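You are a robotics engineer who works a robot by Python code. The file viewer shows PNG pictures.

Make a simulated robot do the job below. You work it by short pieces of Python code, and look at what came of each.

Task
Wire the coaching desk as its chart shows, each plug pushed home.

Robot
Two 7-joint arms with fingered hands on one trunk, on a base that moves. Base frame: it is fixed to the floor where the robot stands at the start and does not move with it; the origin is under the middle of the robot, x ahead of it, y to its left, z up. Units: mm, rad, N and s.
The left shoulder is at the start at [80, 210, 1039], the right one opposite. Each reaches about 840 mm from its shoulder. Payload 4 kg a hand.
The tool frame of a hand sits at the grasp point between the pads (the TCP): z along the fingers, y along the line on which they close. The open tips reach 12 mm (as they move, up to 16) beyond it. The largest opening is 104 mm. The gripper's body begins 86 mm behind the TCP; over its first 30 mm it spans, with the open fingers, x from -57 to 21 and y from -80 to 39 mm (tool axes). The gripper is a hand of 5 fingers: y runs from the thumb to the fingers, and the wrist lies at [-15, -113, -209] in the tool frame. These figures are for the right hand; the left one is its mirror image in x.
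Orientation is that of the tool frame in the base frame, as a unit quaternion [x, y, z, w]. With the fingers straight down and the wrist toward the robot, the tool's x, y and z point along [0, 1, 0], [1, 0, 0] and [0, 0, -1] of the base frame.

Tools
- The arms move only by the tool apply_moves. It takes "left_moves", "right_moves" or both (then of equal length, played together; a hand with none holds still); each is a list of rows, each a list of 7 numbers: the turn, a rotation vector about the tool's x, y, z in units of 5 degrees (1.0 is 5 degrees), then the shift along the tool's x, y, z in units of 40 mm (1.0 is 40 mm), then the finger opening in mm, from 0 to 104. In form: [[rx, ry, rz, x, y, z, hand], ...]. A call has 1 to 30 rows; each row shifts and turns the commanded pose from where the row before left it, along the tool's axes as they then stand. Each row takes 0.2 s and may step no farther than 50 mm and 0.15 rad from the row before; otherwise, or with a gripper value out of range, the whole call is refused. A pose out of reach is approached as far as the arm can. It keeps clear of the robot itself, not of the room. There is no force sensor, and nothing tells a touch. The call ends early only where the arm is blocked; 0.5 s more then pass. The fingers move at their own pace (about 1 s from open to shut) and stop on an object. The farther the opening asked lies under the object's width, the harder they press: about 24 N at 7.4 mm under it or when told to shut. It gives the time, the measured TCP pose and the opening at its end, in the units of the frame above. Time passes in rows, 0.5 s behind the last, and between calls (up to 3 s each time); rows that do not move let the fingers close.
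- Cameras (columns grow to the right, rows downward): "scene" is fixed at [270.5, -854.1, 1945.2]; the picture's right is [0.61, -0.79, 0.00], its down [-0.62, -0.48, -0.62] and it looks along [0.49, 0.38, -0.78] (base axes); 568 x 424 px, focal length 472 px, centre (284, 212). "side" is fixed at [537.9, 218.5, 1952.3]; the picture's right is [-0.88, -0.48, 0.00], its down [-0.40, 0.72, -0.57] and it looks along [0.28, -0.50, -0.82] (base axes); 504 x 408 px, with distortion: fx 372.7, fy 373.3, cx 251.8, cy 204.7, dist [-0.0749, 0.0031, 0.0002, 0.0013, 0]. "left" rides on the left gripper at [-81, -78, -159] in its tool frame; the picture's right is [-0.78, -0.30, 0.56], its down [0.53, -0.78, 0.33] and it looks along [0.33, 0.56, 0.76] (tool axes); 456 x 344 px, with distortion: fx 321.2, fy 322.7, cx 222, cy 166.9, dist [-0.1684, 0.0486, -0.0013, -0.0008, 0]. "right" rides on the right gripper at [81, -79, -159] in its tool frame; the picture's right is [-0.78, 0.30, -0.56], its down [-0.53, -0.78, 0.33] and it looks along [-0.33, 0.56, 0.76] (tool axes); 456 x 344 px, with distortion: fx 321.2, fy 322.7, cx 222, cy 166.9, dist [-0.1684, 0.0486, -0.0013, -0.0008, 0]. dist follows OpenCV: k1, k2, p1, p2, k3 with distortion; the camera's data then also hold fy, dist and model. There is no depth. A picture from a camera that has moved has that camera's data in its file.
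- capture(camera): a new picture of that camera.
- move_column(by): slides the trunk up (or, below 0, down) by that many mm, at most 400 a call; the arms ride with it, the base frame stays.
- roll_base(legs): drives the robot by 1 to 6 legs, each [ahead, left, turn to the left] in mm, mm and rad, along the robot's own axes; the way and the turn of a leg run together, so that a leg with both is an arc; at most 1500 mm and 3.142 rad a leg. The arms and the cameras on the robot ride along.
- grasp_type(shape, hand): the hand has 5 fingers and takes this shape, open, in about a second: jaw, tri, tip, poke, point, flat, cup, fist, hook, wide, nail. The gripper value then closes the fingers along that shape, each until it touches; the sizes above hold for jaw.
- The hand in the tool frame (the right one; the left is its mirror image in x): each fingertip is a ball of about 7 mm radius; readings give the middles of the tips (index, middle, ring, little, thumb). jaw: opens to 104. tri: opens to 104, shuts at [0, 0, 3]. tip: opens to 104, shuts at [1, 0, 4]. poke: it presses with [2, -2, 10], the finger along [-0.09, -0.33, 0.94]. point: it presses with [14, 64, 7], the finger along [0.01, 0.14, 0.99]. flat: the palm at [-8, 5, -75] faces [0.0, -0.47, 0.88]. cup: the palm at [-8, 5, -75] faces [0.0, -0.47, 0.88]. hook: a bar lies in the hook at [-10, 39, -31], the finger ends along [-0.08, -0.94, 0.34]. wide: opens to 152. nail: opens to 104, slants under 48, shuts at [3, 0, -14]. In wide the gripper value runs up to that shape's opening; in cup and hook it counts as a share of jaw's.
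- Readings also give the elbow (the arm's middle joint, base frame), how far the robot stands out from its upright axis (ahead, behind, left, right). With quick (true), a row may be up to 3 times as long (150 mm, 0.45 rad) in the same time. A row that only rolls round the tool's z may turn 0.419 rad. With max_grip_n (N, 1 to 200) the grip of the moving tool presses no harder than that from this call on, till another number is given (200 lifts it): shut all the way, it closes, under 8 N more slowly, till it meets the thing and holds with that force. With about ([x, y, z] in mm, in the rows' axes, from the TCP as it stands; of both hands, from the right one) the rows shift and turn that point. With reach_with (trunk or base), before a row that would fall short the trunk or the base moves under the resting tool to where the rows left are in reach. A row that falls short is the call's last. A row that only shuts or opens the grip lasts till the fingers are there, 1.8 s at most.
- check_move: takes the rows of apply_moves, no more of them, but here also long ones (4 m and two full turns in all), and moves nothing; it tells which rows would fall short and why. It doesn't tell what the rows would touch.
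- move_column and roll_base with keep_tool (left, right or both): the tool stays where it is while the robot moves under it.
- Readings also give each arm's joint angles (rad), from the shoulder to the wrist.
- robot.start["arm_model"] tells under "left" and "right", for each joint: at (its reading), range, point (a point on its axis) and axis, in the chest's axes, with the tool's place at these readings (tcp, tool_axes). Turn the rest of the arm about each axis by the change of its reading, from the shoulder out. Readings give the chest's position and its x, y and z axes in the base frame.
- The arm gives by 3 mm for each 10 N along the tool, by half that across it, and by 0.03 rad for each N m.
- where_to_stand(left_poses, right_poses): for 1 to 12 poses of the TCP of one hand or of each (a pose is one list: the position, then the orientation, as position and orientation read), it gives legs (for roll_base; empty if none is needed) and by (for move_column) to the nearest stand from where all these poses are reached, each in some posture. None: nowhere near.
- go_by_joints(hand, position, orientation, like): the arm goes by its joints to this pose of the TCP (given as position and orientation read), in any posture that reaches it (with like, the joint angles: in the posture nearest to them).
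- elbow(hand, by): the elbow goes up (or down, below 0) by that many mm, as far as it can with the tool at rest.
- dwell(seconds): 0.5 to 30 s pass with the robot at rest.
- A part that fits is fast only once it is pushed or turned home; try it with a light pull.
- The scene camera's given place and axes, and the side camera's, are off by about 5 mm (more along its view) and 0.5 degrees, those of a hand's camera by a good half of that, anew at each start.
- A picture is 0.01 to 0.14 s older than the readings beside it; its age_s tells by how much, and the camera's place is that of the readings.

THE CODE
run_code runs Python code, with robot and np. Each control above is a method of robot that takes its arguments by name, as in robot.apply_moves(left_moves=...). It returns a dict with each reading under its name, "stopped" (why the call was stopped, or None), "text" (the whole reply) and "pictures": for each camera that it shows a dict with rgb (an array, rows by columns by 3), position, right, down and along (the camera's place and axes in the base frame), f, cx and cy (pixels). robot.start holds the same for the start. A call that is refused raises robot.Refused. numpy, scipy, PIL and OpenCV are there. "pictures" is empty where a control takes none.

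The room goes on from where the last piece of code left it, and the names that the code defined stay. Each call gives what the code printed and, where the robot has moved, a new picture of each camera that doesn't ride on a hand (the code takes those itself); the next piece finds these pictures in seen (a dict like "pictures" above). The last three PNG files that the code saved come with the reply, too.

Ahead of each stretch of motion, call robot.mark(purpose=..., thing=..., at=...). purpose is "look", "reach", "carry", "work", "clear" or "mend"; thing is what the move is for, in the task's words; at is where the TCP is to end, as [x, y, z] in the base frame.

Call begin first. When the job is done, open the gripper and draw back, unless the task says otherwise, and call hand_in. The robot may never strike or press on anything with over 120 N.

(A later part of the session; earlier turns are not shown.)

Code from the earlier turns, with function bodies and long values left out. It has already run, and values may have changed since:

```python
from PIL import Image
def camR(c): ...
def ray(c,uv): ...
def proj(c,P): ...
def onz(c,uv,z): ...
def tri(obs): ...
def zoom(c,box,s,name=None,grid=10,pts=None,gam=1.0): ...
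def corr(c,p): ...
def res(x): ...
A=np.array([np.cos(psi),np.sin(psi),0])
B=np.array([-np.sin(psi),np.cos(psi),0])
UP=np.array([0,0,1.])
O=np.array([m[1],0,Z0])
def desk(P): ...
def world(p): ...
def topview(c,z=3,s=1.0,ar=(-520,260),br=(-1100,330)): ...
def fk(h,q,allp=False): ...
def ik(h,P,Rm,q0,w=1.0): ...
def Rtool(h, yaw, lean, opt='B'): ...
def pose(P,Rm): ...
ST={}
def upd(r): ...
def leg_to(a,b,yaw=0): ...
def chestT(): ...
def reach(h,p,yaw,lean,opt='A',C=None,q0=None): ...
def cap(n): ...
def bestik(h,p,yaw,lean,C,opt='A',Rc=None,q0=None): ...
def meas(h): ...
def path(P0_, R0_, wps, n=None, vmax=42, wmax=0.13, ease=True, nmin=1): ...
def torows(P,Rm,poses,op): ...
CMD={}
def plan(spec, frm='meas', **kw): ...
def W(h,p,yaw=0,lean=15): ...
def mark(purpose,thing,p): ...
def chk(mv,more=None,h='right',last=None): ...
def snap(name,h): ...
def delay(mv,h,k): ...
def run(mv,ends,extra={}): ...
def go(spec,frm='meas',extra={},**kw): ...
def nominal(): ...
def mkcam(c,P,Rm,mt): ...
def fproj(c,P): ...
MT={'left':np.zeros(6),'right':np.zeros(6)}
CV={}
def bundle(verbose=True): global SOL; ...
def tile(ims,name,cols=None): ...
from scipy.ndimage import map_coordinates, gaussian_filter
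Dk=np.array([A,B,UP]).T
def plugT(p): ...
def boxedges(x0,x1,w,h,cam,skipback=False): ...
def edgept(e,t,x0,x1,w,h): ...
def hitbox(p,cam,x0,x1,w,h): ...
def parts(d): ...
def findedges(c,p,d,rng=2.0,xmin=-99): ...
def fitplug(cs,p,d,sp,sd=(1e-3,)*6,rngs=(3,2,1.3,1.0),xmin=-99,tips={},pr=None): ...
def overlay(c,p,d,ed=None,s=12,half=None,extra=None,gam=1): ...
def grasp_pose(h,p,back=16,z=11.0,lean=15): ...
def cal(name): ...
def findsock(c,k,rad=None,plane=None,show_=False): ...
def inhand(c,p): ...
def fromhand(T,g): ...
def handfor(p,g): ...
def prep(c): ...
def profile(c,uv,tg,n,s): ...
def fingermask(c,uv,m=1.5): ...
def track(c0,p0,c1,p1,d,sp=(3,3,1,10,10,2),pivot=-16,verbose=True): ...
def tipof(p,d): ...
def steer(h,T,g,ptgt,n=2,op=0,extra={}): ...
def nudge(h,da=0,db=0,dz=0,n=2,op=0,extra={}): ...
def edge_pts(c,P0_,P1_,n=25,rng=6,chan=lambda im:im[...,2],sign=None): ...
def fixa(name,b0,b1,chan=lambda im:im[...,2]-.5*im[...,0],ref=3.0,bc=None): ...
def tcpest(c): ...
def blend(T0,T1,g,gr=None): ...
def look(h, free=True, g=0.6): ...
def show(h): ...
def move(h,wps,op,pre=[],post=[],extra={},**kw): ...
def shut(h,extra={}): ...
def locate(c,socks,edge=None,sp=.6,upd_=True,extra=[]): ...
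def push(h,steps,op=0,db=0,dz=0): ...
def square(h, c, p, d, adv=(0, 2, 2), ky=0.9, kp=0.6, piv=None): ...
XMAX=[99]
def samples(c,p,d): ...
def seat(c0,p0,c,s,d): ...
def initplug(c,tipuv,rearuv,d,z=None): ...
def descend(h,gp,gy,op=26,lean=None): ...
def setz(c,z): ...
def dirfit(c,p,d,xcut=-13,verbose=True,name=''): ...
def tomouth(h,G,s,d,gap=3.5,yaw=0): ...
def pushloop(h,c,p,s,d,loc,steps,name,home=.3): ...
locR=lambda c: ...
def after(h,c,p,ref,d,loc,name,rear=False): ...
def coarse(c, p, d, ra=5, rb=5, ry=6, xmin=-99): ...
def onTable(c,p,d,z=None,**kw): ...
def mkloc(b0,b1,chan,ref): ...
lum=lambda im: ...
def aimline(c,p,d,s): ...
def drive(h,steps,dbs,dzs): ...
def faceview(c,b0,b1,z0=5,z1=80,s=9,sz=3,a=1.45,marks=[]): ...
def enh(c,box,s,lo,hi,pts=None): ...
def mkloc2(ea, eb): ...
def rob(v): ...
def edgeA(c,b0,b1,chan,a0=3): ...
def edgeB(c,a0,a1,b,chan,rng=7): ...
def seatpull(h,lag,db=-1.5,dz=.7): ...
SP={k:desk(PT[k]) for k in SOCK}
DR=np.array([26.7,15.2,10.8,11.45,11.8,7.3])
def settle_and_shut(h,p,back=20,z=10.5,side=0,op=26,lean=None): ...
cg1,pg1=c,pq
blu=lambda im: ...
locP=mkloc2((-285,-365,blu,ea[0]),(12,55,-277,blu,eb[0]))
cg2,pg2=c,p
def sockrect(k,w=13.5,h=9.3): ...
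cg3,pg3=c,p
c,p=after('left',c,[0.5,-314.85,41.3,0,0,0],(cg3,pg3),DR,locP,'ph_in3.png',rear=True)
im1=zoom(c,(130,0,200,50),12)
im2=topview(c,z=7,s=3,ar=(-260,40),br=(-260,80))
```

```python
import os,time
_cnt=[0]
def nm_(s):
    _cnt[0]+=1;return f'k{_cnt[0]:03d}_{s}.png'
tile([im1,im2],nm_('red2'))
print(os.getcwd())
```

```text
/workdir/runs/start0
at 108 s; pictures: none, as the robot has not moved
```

View /workdir/runs/start0/k001_red2.png

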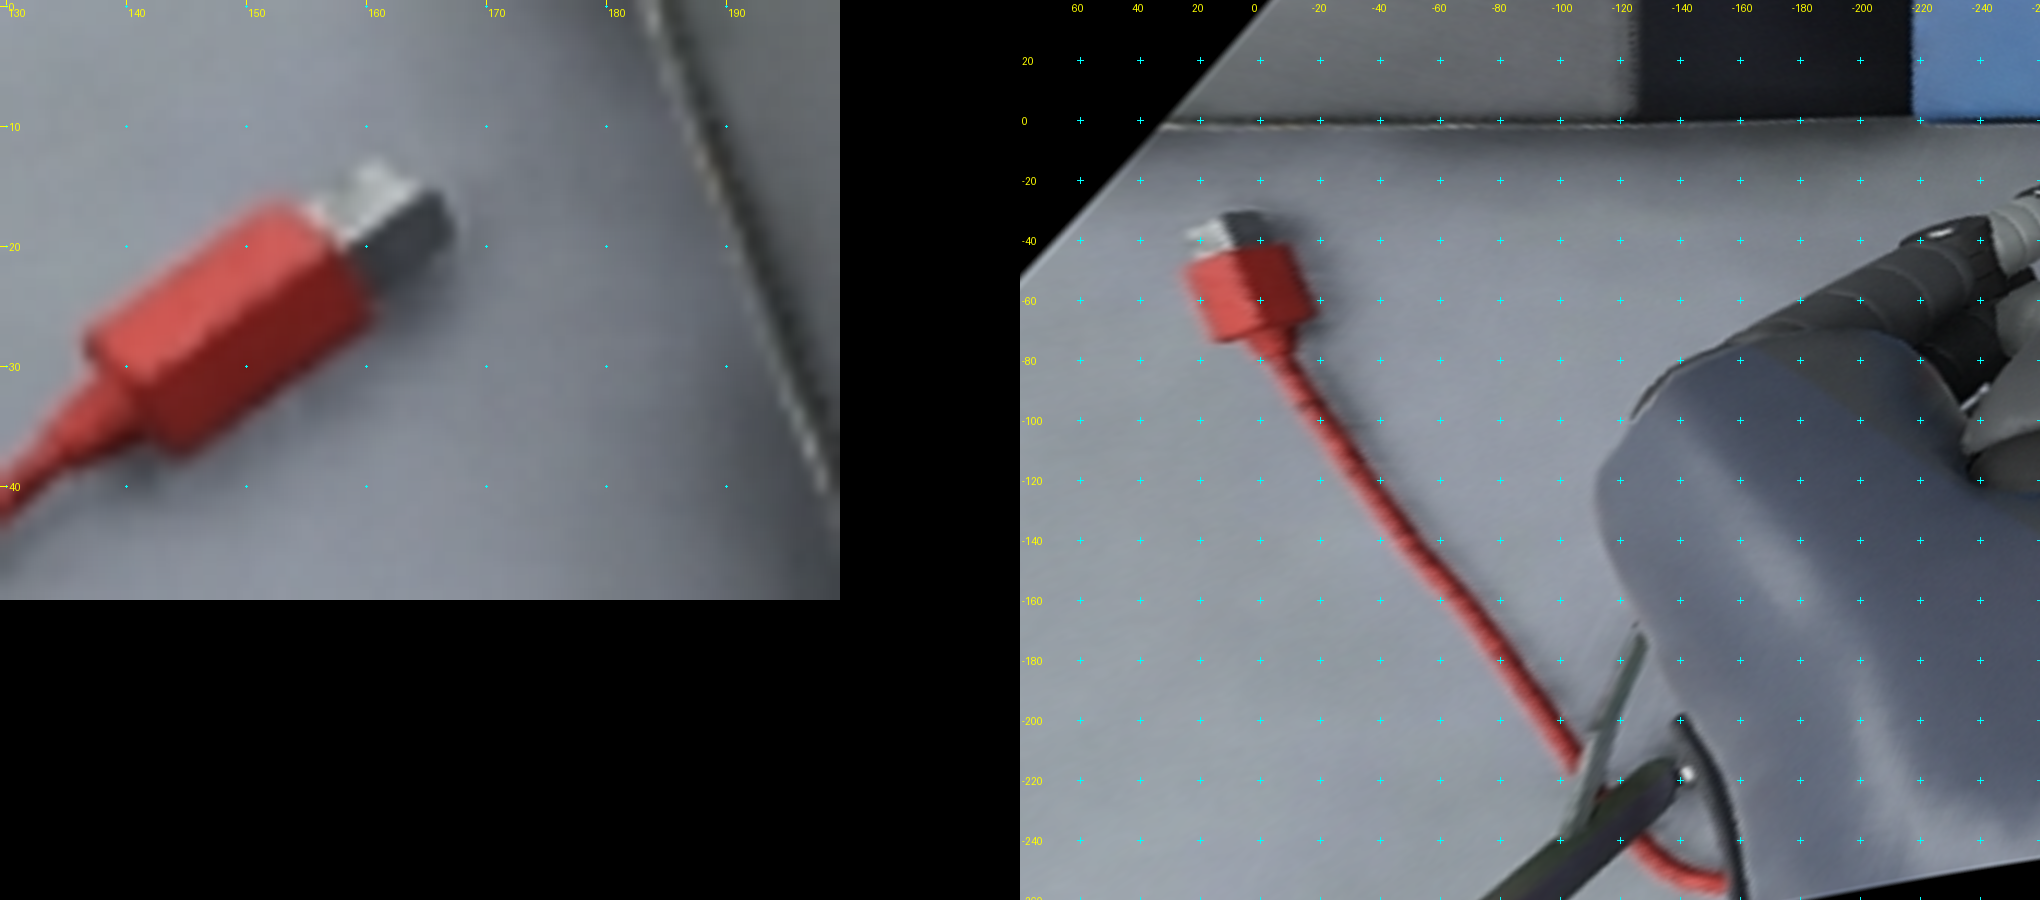

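```python
p2=initplug(c,(164.5,16.5),(140.5,32.5),DR);print(p2)
p2,ed=onTable(c,p2,DR)
overlay(c,p2,DR,ed,s=12).save(nm_('red2fit'))
zoom(seen['side'],(110,200,290,330),5,nm_('side'))
print('cam',desk(c['position']) if 'position' in c else None)
```

```text
[np.float64(-43.934654150908344), np.float64(7.057429782497204), 7.0, np.float64(19.84064405244808), 0, 0]
  on desk [-44.7    7.23   7.    21.77  -0.     0.01] in hand [ 22.41 321.88  41.34]
cam [   7.02 -394.41  218.39]
at 108 s; pictures: k002_red2fit.png, k003_side.png
```

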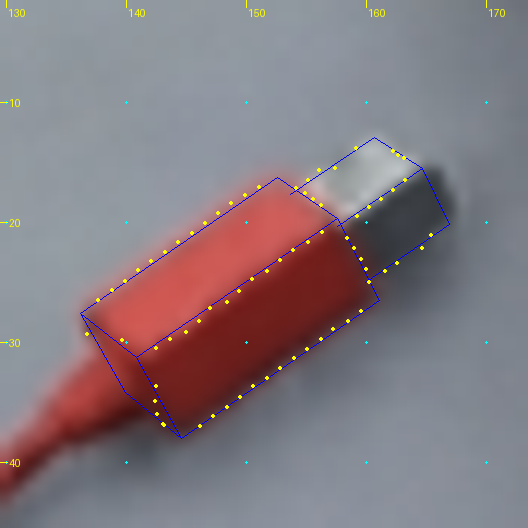

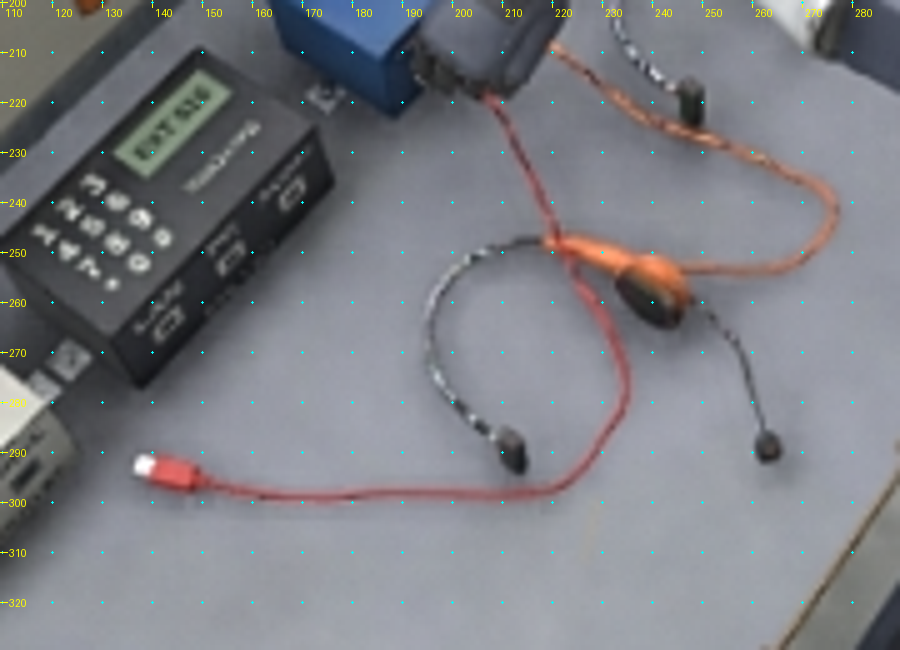

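```python
h='left';P,Rm=CMD[h];P=P+A*0.3
mark('clear','red plug in PHONE',desk(P)+[-8,3,26])
ps=[(P,Rm),(P+UP*8-A*1,Rm),(P+UP*20-A*5+B*1,Rm),(P+UP*26-A*8+B*3,Rm)]
run({'left_moves':torows(*CMD[h],ps,[30,30,30,30])},{h:ps[-1]})
c=look(h);c=locP(c)
XMAX[0]=-7
q,M=track(cg3,pg3,c,[0.9,-314.85,41.3,0,0,0],DR,sp=(3,3,.1,10,.5,.5));XMAX[0]=99
overlay(c,q,DR,M,s=8).save(nm_('phone_out'))
```

```text
L28 read [ -30.19 -311.36   72.64] minus aim [-1.45  0.06 -0.69] [0.   0.09 0.11] open 31.6
  edges: shift -0.43 1.0 sd 0.09 0.1 -> [ -30.03 -310.39   72.92]
track [   1.16 -315.27   41.28    1.87   -0.07   -0.19] sd [0.08 0.18 0.17 0.97 0.5  0.34] n 35 of 42 rms 0.53 pivot shift [ 0.26 -0.94 -0.  ]
at 110 s; pictures: scene, side, k004_phone_out.png
```

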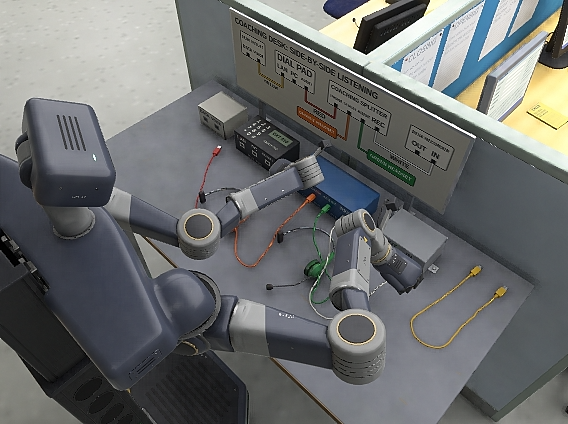

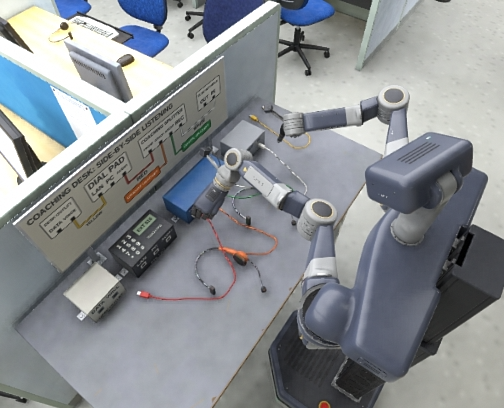

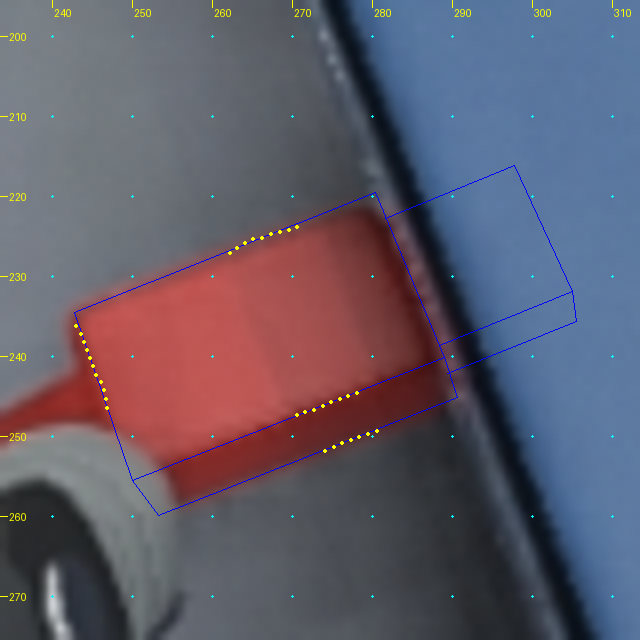

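```python
h='left';P,Rm=CMD[h]
gp,gy=grasp_pose(h,p2,back=19.5,z=17,lean=20);T=W(h,gp,gy,20);print(gp,gy)
wps=[W(h,(-52,-200,78),6,20),W(h,(-63,-50,66),18,20),W(h,(gp[0],gp[1]-3,36),gy,20),T]
ps=path(P,Rm,wps,vmax=40)+[T]
rows=torows(P,Rm,ps,30);print(len(rows),robot.check_move(left_moves=rows)['text'][:300])
mark('reach','second red plug',(gp[0],gp[1],10.7))
run({'left_moves':rows},{h:T})
c=look(h);p,ed=onTable(c,p2,DR)
overlay(c,p,DR,ed,s=8).save(nm_('red2_hover'))
Image.fromarray(c['rgb']).resize((912,688),Image.BICUBIC).save(nm_('full'))
```

```text
(np.float64(-63.92393909863239), np.float64(-0.4437277209648709), 17) 21.768592178861375
12 every row is in reach
left fingertips at the last pose, as now bent (base frame): [[1016.0, 27.0, 863.0], [999.0, -5.0, 909.0], [982.0, -13.0, 910.0], [969.0, -17.0, 912.0], [1028.0, -17.0, 864.0]]
L29 read [-62.9    1.56  13.77] minus aim [ 1.02  2.   -3.23] [ 0.01 -0.13  0.01] open 31.6
  on desk [-43.24   4.64   6.98  22.29  -0.    -0.02] in hand [-16.1   -3.84  14.48]
at 112 s; pictures: scene, side, k005_red2_hover.png, k006_full.png
```

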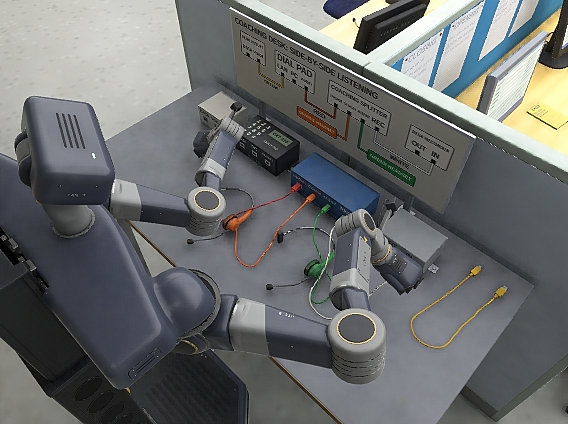

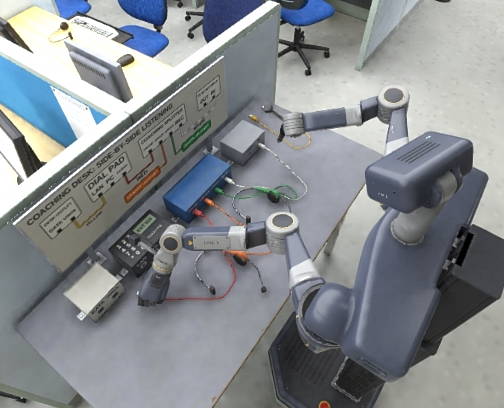

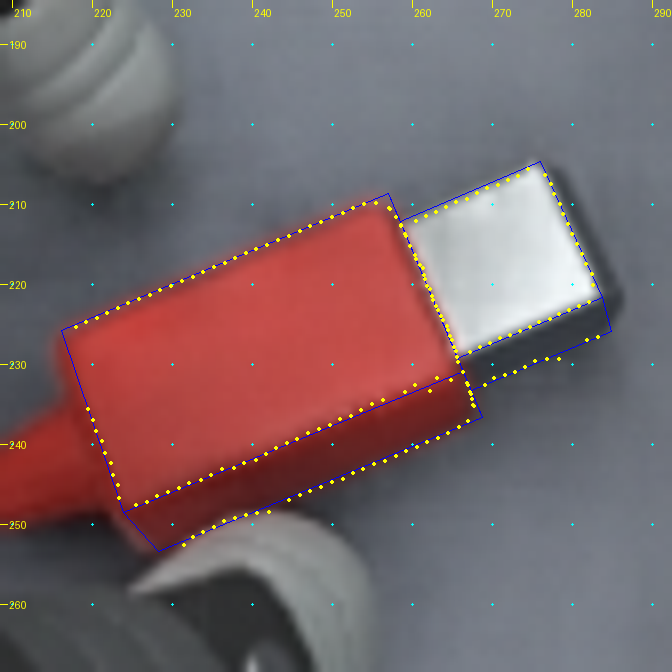

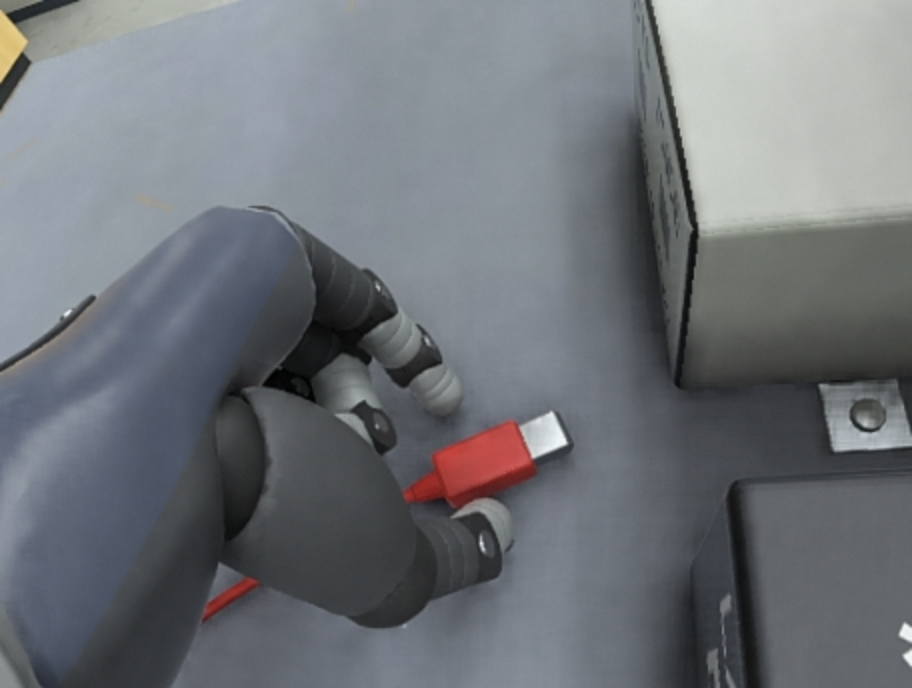

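```python
c=look(h,False);print(desk(CMD[h][0]))
p,ed=onTable(c,p,DR)
q,_,sdv,ed2=fitplug([c],p,DR,[3,3,5,5,.05,.05],rngs=(1.6,1.2,1));print('free z',q,sdv[:6])
print('VOICE',findsock(c,'VOICE'),'DATA',findsock(c,'DATA'))
print('ref grip red1',inhand(cg1,pg1)[0],inhand(cg2,pg2)[0],desk(cg1['T'][0]),pg1)
q1,_,sdv,_=fitplug([cg1],pg1,DR,[3,3,5,5,.05,.05],rngs=(1.6,1.2,1));print('free z ref',q1)
```

```text
L30 read [-62.9    1.56  13.77] minus aim [ 0.41  0.8  -1.29] [ 0.01 -0.06  0.01] open 31.6
[-63.31   0.76  15.06]
  on desk [-42.63   5.     6.97  22.39  -0.    -0.02] in hand [-16.54  -4.32  13.3 ]
free z [-42.96   5.79   4.77  22.27  -0.    -0.05] [0.07 0.13 0.35 0.12 0.05 0.05]
VOICE (array([331.62, 108.83]), array([-8.1 ,  8.34]), np.float64(0.05584426238381923)) DATA (array([318.49,  37.85]), array([ 4.24, -0.79]), np.float64(0.5081278337326993))
ref grip red1 [-17.94  -1.33  12.79] [-18.39  -1.97  12.68] [-100.36  -66.8    12.75] [-81.7  -77.09   6.98 -26.03  -0.    -0.01]
free z ref [-81.5  -76.68   5.91 -26.1   -0.    -0.03]
at 112 s; pictures: none, as the robot has not moved
```

```python
p=np.array([-43.2,4.8,7,22.3,0,0])
settle_and_shut(h,p,back=19.5,z=10.7,side=.8,op=30)
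c=look(h,False);p,ed=onTable(c,p,DR,ra=3,rb=3,ry=6);cg1,pg1=c,p
print(c['tips'][[0,4]])
overlay(c,p,DR,ed,s=8).save(nm_('red2_grip'))
```

```text
L31 read [-63.81  -3.34  11.94] minus aim [-1.16 -1.02  1.24] [ 0.12 -0.1  -0.01] open 11.0
  on desk [-41.85   2.24   6.98  22.01  -0.    -0.03] in hand [-19.36  -3.18  12.39]
[[ -1.4   8.6   3.8]
 [  0.1 -14.8   2.4]]
at 114 s; pictures: scene, side, k007_red2_grip.png
```

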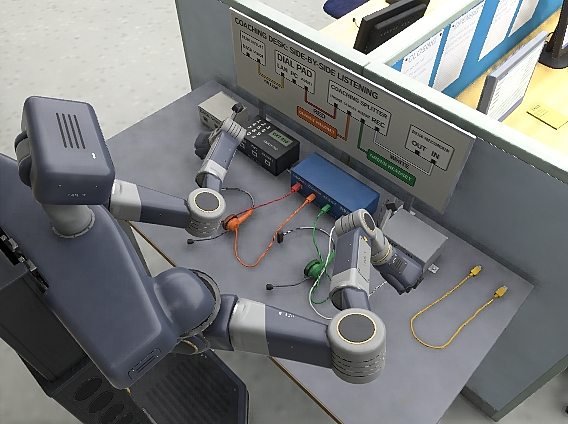

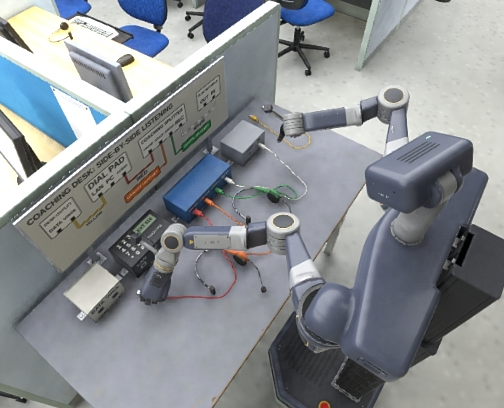

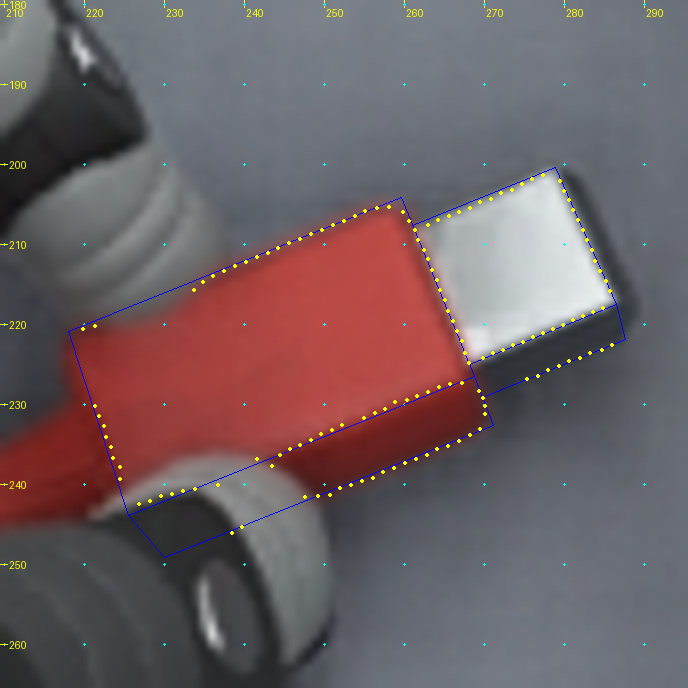

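```python
G=inhand(c,p);s=np.array(SP['AUDIO']);print(s)
T=handfor([s[0]-38,s[1],s[2],0,0,0],G);P,Rm=CMD[h]
tp=desk(T[0])
l1=(P+UP*7,Rm);l2=(P+UP*20-B*3,Rm)
w1=(world((-60,-50,62)),blend((P,Rm),T,.35)[1]);w2=(world((-58,tp[1]+35,60)),blend((P,Rm),T,.9)[1])
ps=[l1,l2]+path(*l2,[w1,w2,T],vmax=36)+[T]
rows=torows(P,Rm,ps,0);print(len(rows),robot.check_move(left_moves=rows)['text'][:60])
mark('carry','second red plug to dial pad AUDIO',tp+[22,0,0])
run({'left_moves':rows},{h:T})
c=look(h)
Image.fromarray(c['rgb']).resize((912,688),Image.BICUBIC).save(nm_('full'))
for k in ['AUDIO','PC','LAN']: print(k,findsock(c,k))
faceview(c,-40,-220,s=5,sz=4,marks=[(SP[k][1],41.3) for k in ['AUDIO','PC','LAN']]).save(nm_('face'))
```

```text
[   0.88 -179.96   41.31]
11 every row is in reach
left fingertips at the last pose, as n
L32 read [ -58.65 -178.4    47.09] minus aim [ 0.92 -1.49  0.81] [-0.24 -0.29  0.04] open 9.8
AUDIO (array([324.25, 194.08]), array([-1.83,  2.9 ]), np.float64(0.1902828097019461))
PC (array([285.82, 124.74]), array([-2.65,  2.53]), np.float64(0.17210869231513226))
LAN (array([255.98,  73.02]), array([-2.62,  2.32]), np.float64(0.22388792987031414))
at 117 s; pictures: scene, side, k008_full.png, k009_face.png
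```

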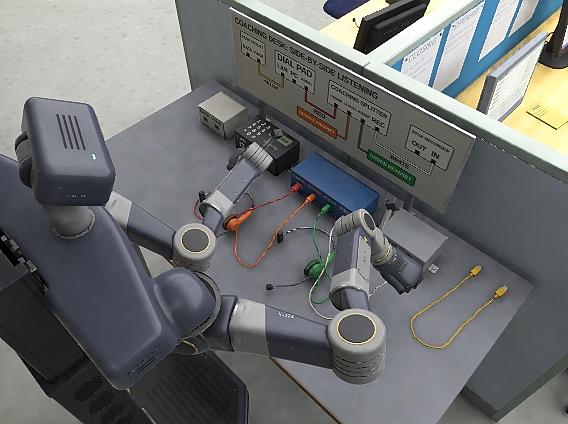

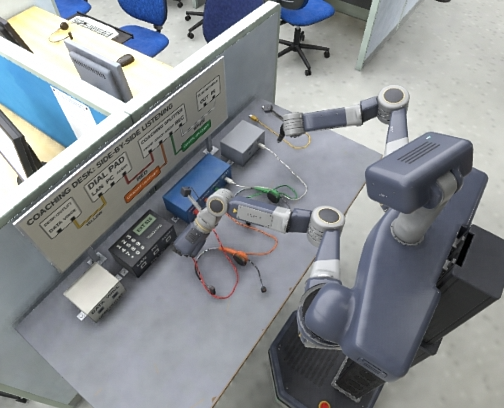

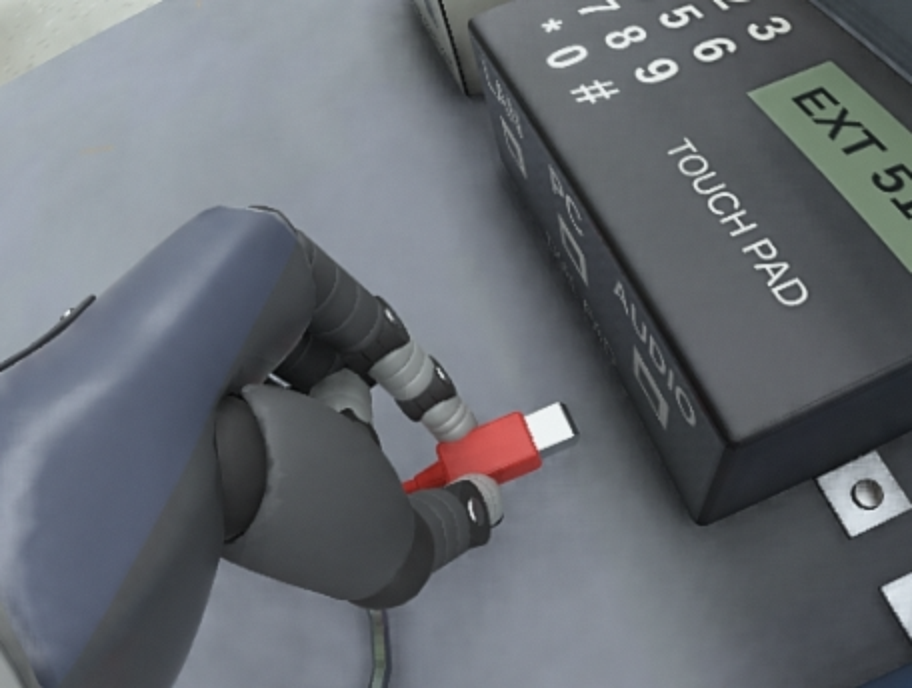

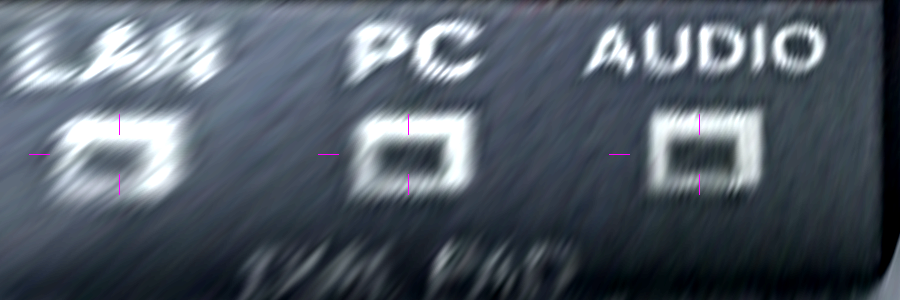

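```python
c=locate(c,['AUDIO','PC','LAN'])
p0=fromhand(c['T'],G);print('expected',p0)
p,M=track(cg1,pg1,c,p0,DR,sp=(2,2,.5,10,3,1))
dirfit(c,p,DR)
ea=edgeA(c,-110,-205,lum);eb=edgeB(c,10,70,-216,lum);print(ea,eb)
for k in ['AUDIO','PC','LAN']: print(k,findsock(c,k))
i1=overlay(c,p,DR,M,s=7)
E=edge_pts(c,world((3,-110,81)),world((3,-205,81)),n=16,rng=6,chan=lum)+edge_pts(c,world((10,-216,81)),world((70,-216,81)),n=16,rng=7,chan=lum)
i2=zoom(c,(270,90,456,270),4,pts=[e[1] for e in E],gam=.7,grid=20)
tile([i1,i2],nm_('stage'))
```

```text
locate [-0.54  0.65 -0.11] [-0.02  0.   -0.  ] n 3 0 res [-0.15  0.01 -0.13 -0.24  0.21  0.23] -> [ -59.56 -177.15   46.66]
expected [ -37.09 -180.21   41.75    0.02    0.14   -0.14]
track [ -36.9  -180.32   42.06   -0.62    2.05    0.06] sd [0.04 0.1  0.25 0.27 0.63 0.24] n 151 of 151 rms 0.63 pivot shift [ 0.21  0.07 -0.22]
 given [-0.62  2.05] dirfit [0.26 0.93] [0.35 1.06] [(0, 15), (0, 17), (0, 14), (1, 9), (1, 16), (0, 12), (0, 13), (0, 12), (1, 12)]
(np.float64(3.647397321103411), np.float64(0.12425143207360873)) (np.float64(-215.7891224886674), np.float64(0.04682498159484551), 9)
AUDIO (array([324.25, 194.1 ]), array([-0.19,  0.35]), np.float64(0.1854965052925044))
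PC (array([285.82, 124.75]), array([-0.22, -0.03]), np.float64(0.1688507722168))
LAN (array([255.98,  73.03]), array([ 0.56, -0.23]), np.float64(0.22124466818934108))
at 117 s; pictures: k010_stage.png
```

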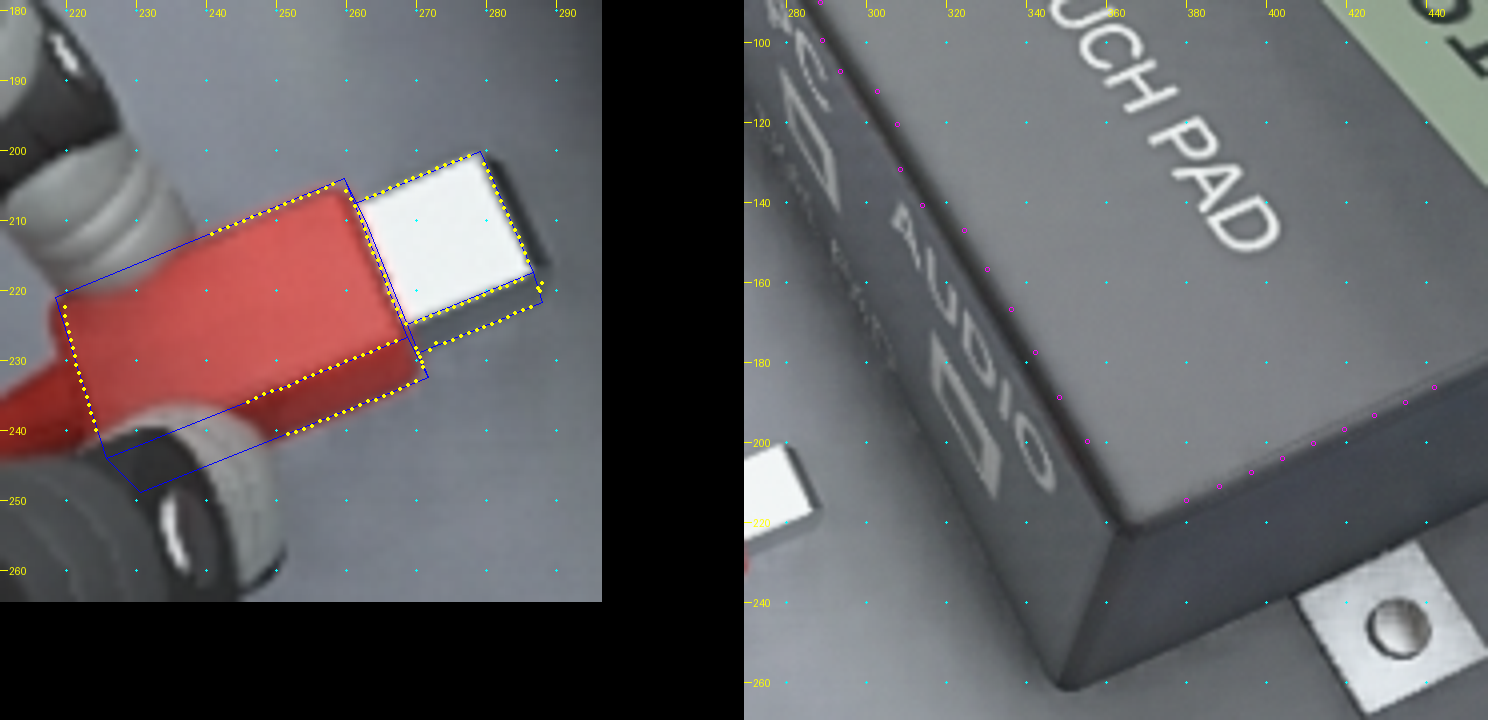

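```python
from scipy.optimize import minimize
def mkloc3(cref,ar,br,z=81):
    aa,bb=np.meshgrid(np.arange(ar[0],ar[1],.5),np.arange(br[0],br[1],.5),indexing='ij');sh=aa.shape
    Wd=O+np.c_[aa.ravel(),bb.ravel(),np.full(aa.size,z)]@Dk.T
    def rect(c,x=(0,0)):
        uv=fproj(c,Wd+x[0]*A+x[1]*B);ok=((uv>2)&(uv<[453,341])).all(1).reshape(sh)
        g=map_coordinates(c['rgb'].astype(float).mean(2),[uv[:,1],uv[:,0]],order=1,mode='nearest').reshape(sh)
        return gaussian_filter(g,1)-gaussian_filter(g,6),ok
    g0,ok0=rect(cref)
    def loc(c):
        ok=ok0&rect(c)[1]
        from scipy.ndimage import binary_erosion
        ok=binary_erosion(ok,iterations=8)
        def f(x):
            g=rect(c,x)[0][ok];t=g0[ok];return 1-g@t/np.sqrt((g@g)*(t@t))
        b=min((f((a,b)),a,b) for a in (-2,0,2) for b in (-2,0,2))
        s_=minimize(f,b[1:],method='Nelder-Mead',options=dict(xatol=.02,fatol=1e-5,initial_simplex=np.array(b[1:])+[[0,0],[.7,0],[0,.7]]))
        P,Rm=c['T'];k=.95 if s_.fun<.35 else 0
        c2=mkcam(c,P-k*(s_.x[0]*A+s_.x[1]*B),Rm,MT[c['hand']]);CV[c['name']]=c2
        print('  top print: shift',-s_.x,'cost',round(s_.fun,3),'n',ok.sum(),'->',desk(c2['T'][0]));return c2
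    return loc
locA=mkloc3(c,(0,75),(-220,-100))
pm=np.array(p);pm[3]=-.3;pm[4]=1.2;pm[2]=41.9
cg2,pg2=c,p;G=inhand(c,pm)
tgt,ps=tomouth(h,G,s,DR,gap=5.5)
run({'left_moves':torows(*CMD[h],ps,0)},{h:tgt})
c=look(h);c=locA(c);p0=fromhand(c['T'],inhand(cg2,pg2));print('expected',p0)
p,M=track(cg2,pg2,c,p0,DR,sp=(2,2,.3,10,3,1));print('tip',tipof(p,DR),'socket',s)
overlay(c,p,DR,M,s=8).save(nm_('mouth'))
```

```text
L33 read [ -37.96 -179.16   46.71] minus aim [ 0.69 -2.25  0.17] [ 0.01  0.01 -0.38] open 9.7
  top print: shift [0.28 0.5 ] cost 0.019 n 28067 -> [ -37.97 -177.78   46.64]
expected [ -15.4  -180.91   41.58   -0.51    0.84   -0.  ]
track [ -15.19 -180.01   41.5     0.57    0.86   -0.11] sd [0.04 0.09 0.22 0.24 0.53 0.24] n 136 of 156 rms 0.5 pivot shift [ 0.22  0.6  -0.08]
tip [  -3.74 -179.9    41.67] socket [   0.88 -179.96   41.31]
at 118 s; pictures: scene, side, k011_mouth.png
```

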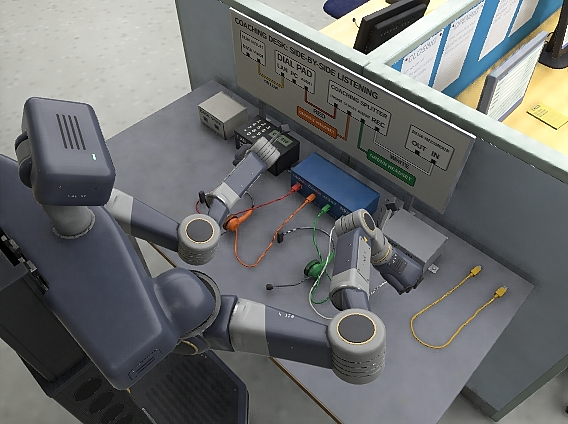

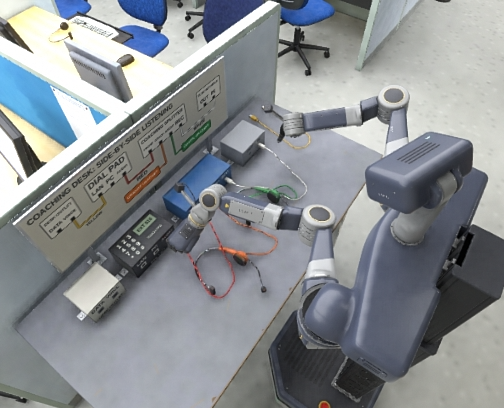

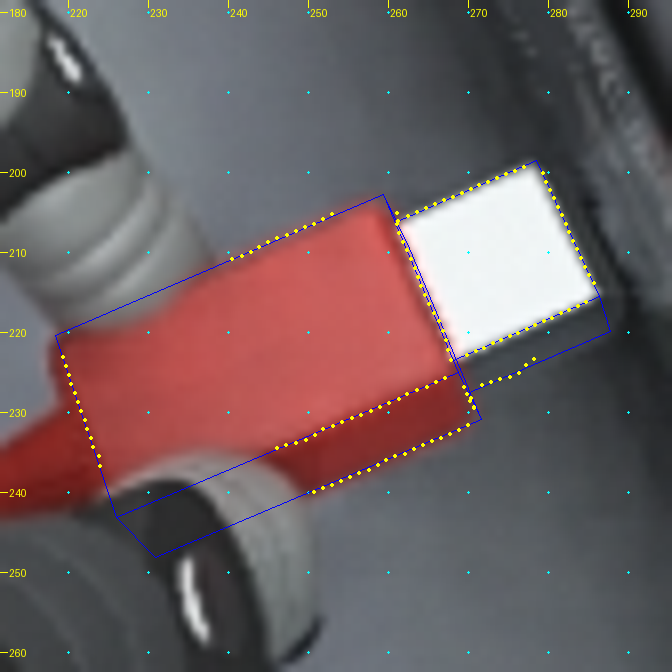

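```python
G=inhand(c,p);cg3,pg3=c,p
mark('work','red plug into dial pad AUDIO',desk(CMD[h][0])+[22,0,0])
drive(h,[3,3,3],[0,0,0],[-.2,-.2,-.2])
c=look(h,False);c=locA(c);p0=fromhand(c['T'],G);print('expected',p0)
p,M=track(cg3,pg3,c,p0,DR,sp=(3,2,.5,10,3,1))
overlay(c,p,DR,M,s=8).save(nm_('au_in1'))
```

```text
L34 read [ -29.32 -177.5    47.09] minus aim [-0.09  0.75  0.65] [ 0.03  0.05 -0.08] open 9.7
  top print: shift [-0.88  0.82] cost 0.026 n 28067 -> [ -30.15 -176.72   47.09]
expected [  -7.38 -178.98   41.93    0.49    0.81   -0.08]
track [  -7.94 -179.84   42.14   -1.78    0.23    0.01] sd [0.04 0.1  0.26 0.23 0.51 0.24] n 142 of 155 rms 0.71 pivot shift [-0.56 -0.22  0.38]
at 119 s; pictures: scene, side, k012_au_in1.png
```

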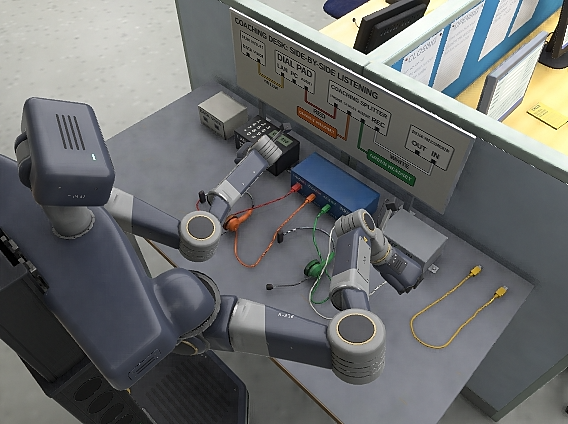

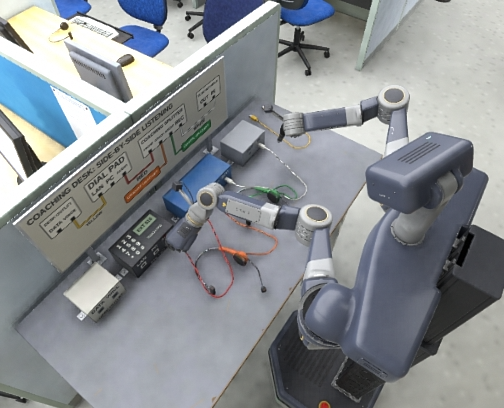

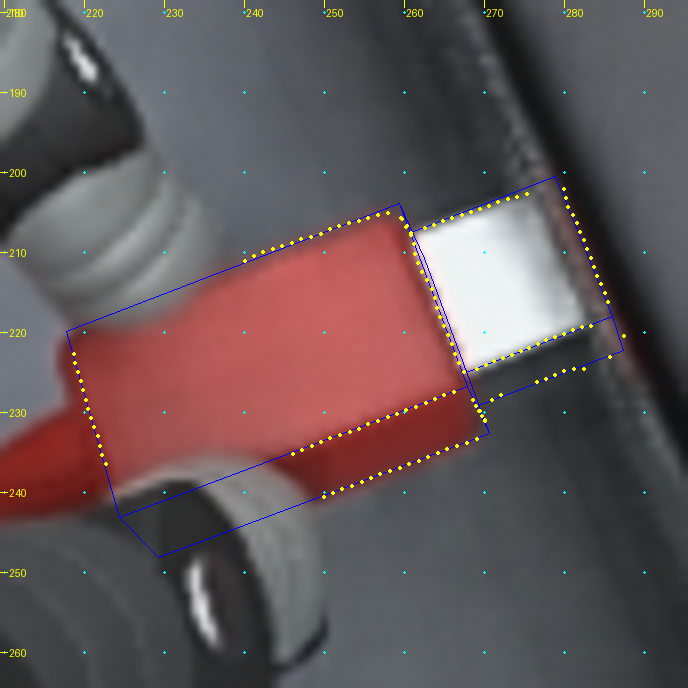

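```python
drive(h,[3,3,3,3,3],[-.5,-.9,-1.3,-1.6,-1.8],[-.2,-.4,-.6,-.7,-.8])
c,p=after(h,c,[-2,s[1],41.3,0,0,0],(cg3,pg3),DR,locA,nm_('au_in2'))
```

```text
L35 read [ -19.07 -177.63   46.8 ] minus aim [-4.84  2.43  1.15] [0.11 0.48 0.3 ] open 9.6
  top print: shift [-0.44  0.15] cost 0.032 n 28067 -> [ -19.49 -177.49   46.8 ]
   plug [   1.13 -180.23   41.37   -3.65    0.15   -0.2 ] lag 5.3 in hand [-17.78  -3.    11.7 ] [ -0.8   8.9   3.5   1.9 -13.6   1.1]
at 121 s; pictures: scene, side, k013_au_in2.png
```

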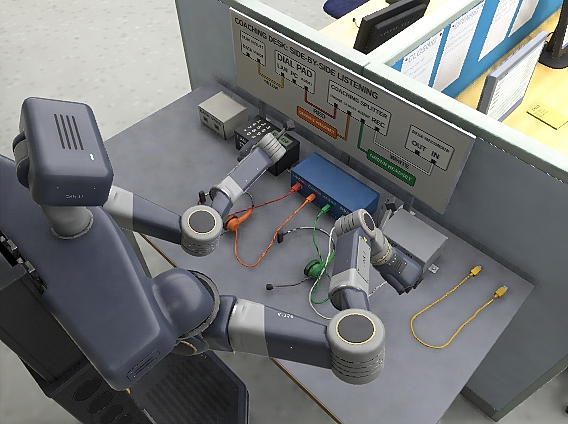

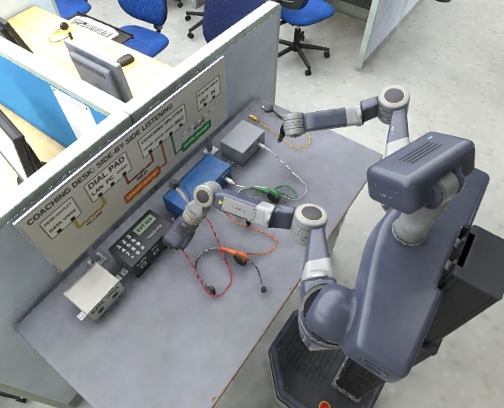

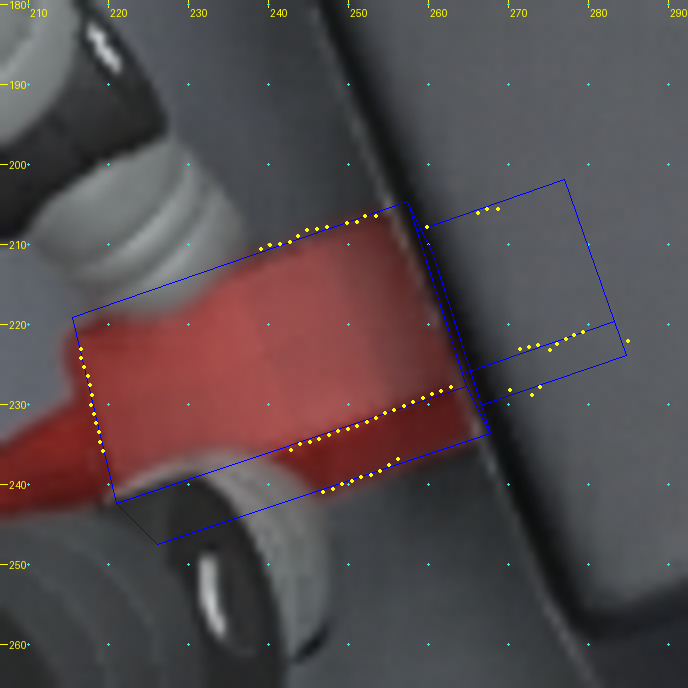

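```python
seatpull(h,5.3,db=+0.8)
c,p=after(h,c,[0.5,s[1],41.3,0,0,0],(cg3,pg3),DR,locA,nm_('au_in3'),rear=True)
```

```text
L36 read [ -21.15 -178.5    46.49] minus aim [1.38 0.76 0.15] [ 0.13 -0.01 -0.17] open 9.6
  top print: shift [-0.75  0.97] cost 0.027 n 28067 -> [ -21.86 -177.57   46.49]
   plug [   1.29 -179.67   41.31    0.83    0.05    0.31] lag -0.7 in hand [-20.18  -2.2   12.46] [ -0.8   8.9   3.5  -1.1 -13.5   1.8]
at 122 s; pictures: scene, side, k014_au_in3.png
```

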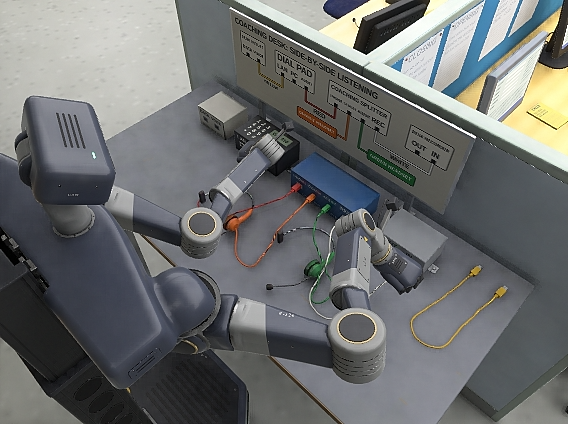

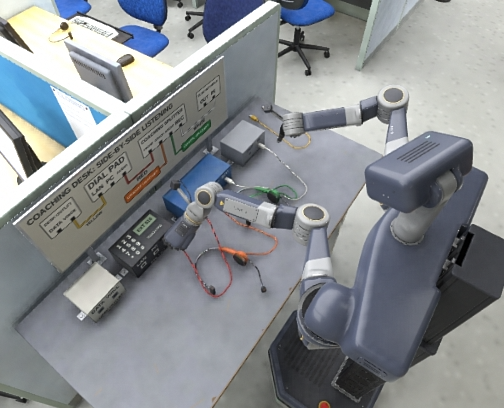

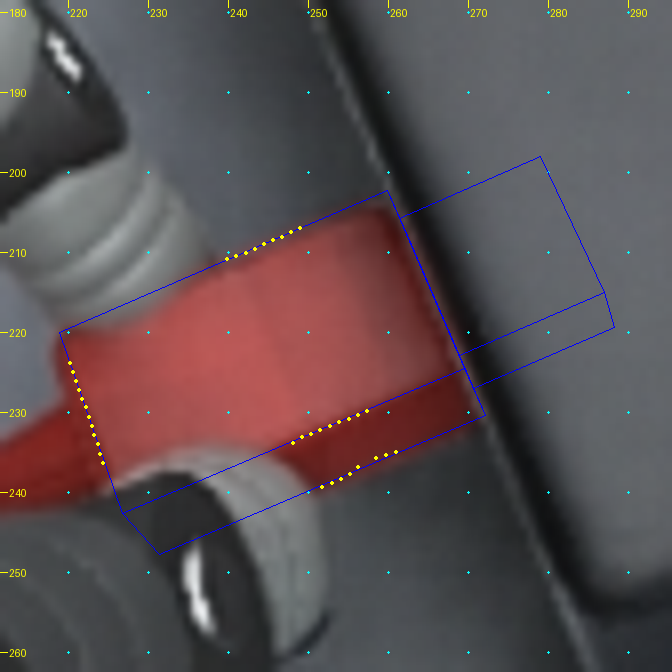

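```python
am=robot.start['arm_model'];
for k,v in am['right'].items():
    print(k,v)
print([k for k in ST.keys()])
for k in ST:
    if 'joint' in k or 'chest' in k or 'elbow' in k or 'robot' in k or 'column' in k or 'stand' in k: print(k,ST[k])
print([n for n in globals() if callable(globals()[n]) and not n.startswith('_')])
```

```text
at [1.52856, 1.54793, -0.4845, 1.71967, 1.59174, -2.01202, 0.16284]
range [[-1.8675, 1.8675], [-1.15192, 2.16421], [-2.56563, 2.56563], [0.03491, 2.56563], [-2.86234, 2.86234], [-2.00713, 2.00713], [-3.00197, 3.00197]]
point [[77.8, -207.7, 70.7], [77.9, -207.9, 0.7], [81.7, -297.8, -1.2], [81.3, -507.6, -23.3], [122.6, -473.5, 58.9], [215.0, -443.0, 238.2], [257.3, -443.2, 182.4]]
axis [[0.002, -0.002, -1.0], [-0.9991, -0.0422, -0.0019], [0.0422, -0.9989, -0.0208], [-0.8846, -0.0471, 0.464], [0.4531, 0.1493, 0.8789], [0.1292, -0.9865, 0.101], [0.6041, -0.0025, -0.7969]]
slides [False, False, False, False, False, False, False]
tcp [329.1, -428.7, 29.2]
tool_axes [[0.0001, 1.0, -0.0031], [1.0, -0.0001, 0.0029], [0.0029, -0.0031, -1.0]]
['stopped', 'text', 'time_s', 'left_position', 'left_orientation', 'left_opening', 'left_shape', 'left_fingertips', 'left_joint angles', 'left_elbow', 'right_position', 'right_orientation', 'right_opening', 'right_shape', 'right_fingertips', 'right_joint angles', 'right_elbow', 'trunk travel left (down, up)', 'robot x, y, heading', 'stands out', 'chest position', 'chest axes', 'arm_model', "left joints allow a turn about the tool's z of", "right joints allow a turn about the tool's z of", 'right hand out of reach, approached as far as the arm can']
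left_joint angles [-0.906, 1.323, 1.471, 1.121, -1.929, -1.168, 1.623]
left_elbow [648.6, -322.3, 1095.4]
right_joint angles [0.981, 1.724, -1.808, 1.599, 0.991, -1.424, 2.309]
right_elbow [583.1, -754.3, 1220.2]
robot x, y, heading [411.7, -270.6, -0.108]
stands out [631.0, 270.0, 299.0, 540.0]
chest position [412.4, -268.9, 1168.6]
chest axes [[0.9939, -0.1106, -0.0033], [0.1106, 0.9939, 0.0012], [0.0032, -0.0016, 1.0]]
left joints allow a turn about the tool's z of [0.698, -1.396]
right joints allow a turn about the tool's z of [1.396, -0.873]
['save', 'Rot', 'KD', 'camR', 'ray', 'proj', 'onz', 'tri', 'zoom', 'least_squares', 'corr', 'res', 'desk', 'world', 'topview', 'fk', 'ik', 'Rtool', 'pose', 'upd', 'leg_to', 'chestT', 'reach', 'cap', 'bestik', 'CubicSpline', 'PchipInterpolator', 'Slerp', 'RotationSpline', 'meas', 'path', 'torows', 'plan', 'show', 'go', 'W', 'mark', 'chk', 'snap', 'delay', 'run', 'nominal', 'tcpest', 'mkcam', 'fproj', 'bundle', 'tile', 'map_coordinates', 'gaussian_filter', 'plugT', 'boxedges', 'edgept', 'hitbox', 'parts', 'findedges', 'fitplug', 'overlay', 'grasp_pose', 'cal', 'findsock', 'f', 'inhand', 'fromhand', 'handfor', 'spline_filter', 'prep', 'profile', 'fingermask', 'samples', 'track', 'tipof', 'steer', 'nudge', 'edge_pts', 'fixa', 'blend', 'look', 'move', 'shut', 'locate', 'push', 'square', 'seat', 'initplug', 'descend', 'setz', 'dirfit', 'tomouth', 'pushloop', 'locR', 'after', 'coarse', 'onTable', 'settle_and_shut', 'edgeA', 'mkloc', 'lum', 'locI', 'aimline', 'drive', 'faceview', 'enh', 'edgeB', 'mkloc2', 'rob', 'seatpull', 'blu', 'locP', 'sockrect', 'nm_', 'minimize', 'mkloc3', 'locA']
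at 122 s; pictures: none, as the robot has not moved
```

```python
cR2=look('right',False)
Image.fromarray(cR2['rgb']).resize((912,688),Image.BICUBIC).save(nm_('full'))
def fresh(k,cam):
    c=dict(CV[k]);c['rgb']=robot.capture(camera=cam)['pictures'][cam]['rgb'];return c
cS=fresh('S','scene');cD=fresh('D','side')
topview(cS,z=3,s=.95,ar=(-520,260),br=(-1100,400)).save(nm_('topS'))
topview(cD,z=3,s=.95,ar=(-520,260),br=(-1100,400)).save(nm_('topD'))
```

```text
R52 read [ -79.63 -736.44  100.84] minus aim [ 0.27 -1.52  0.62] [-0.01  0.14  0.07] open 23.6
at 122 s; pictures: k015_full.png, k016_topS.png, k017_topD.png
```

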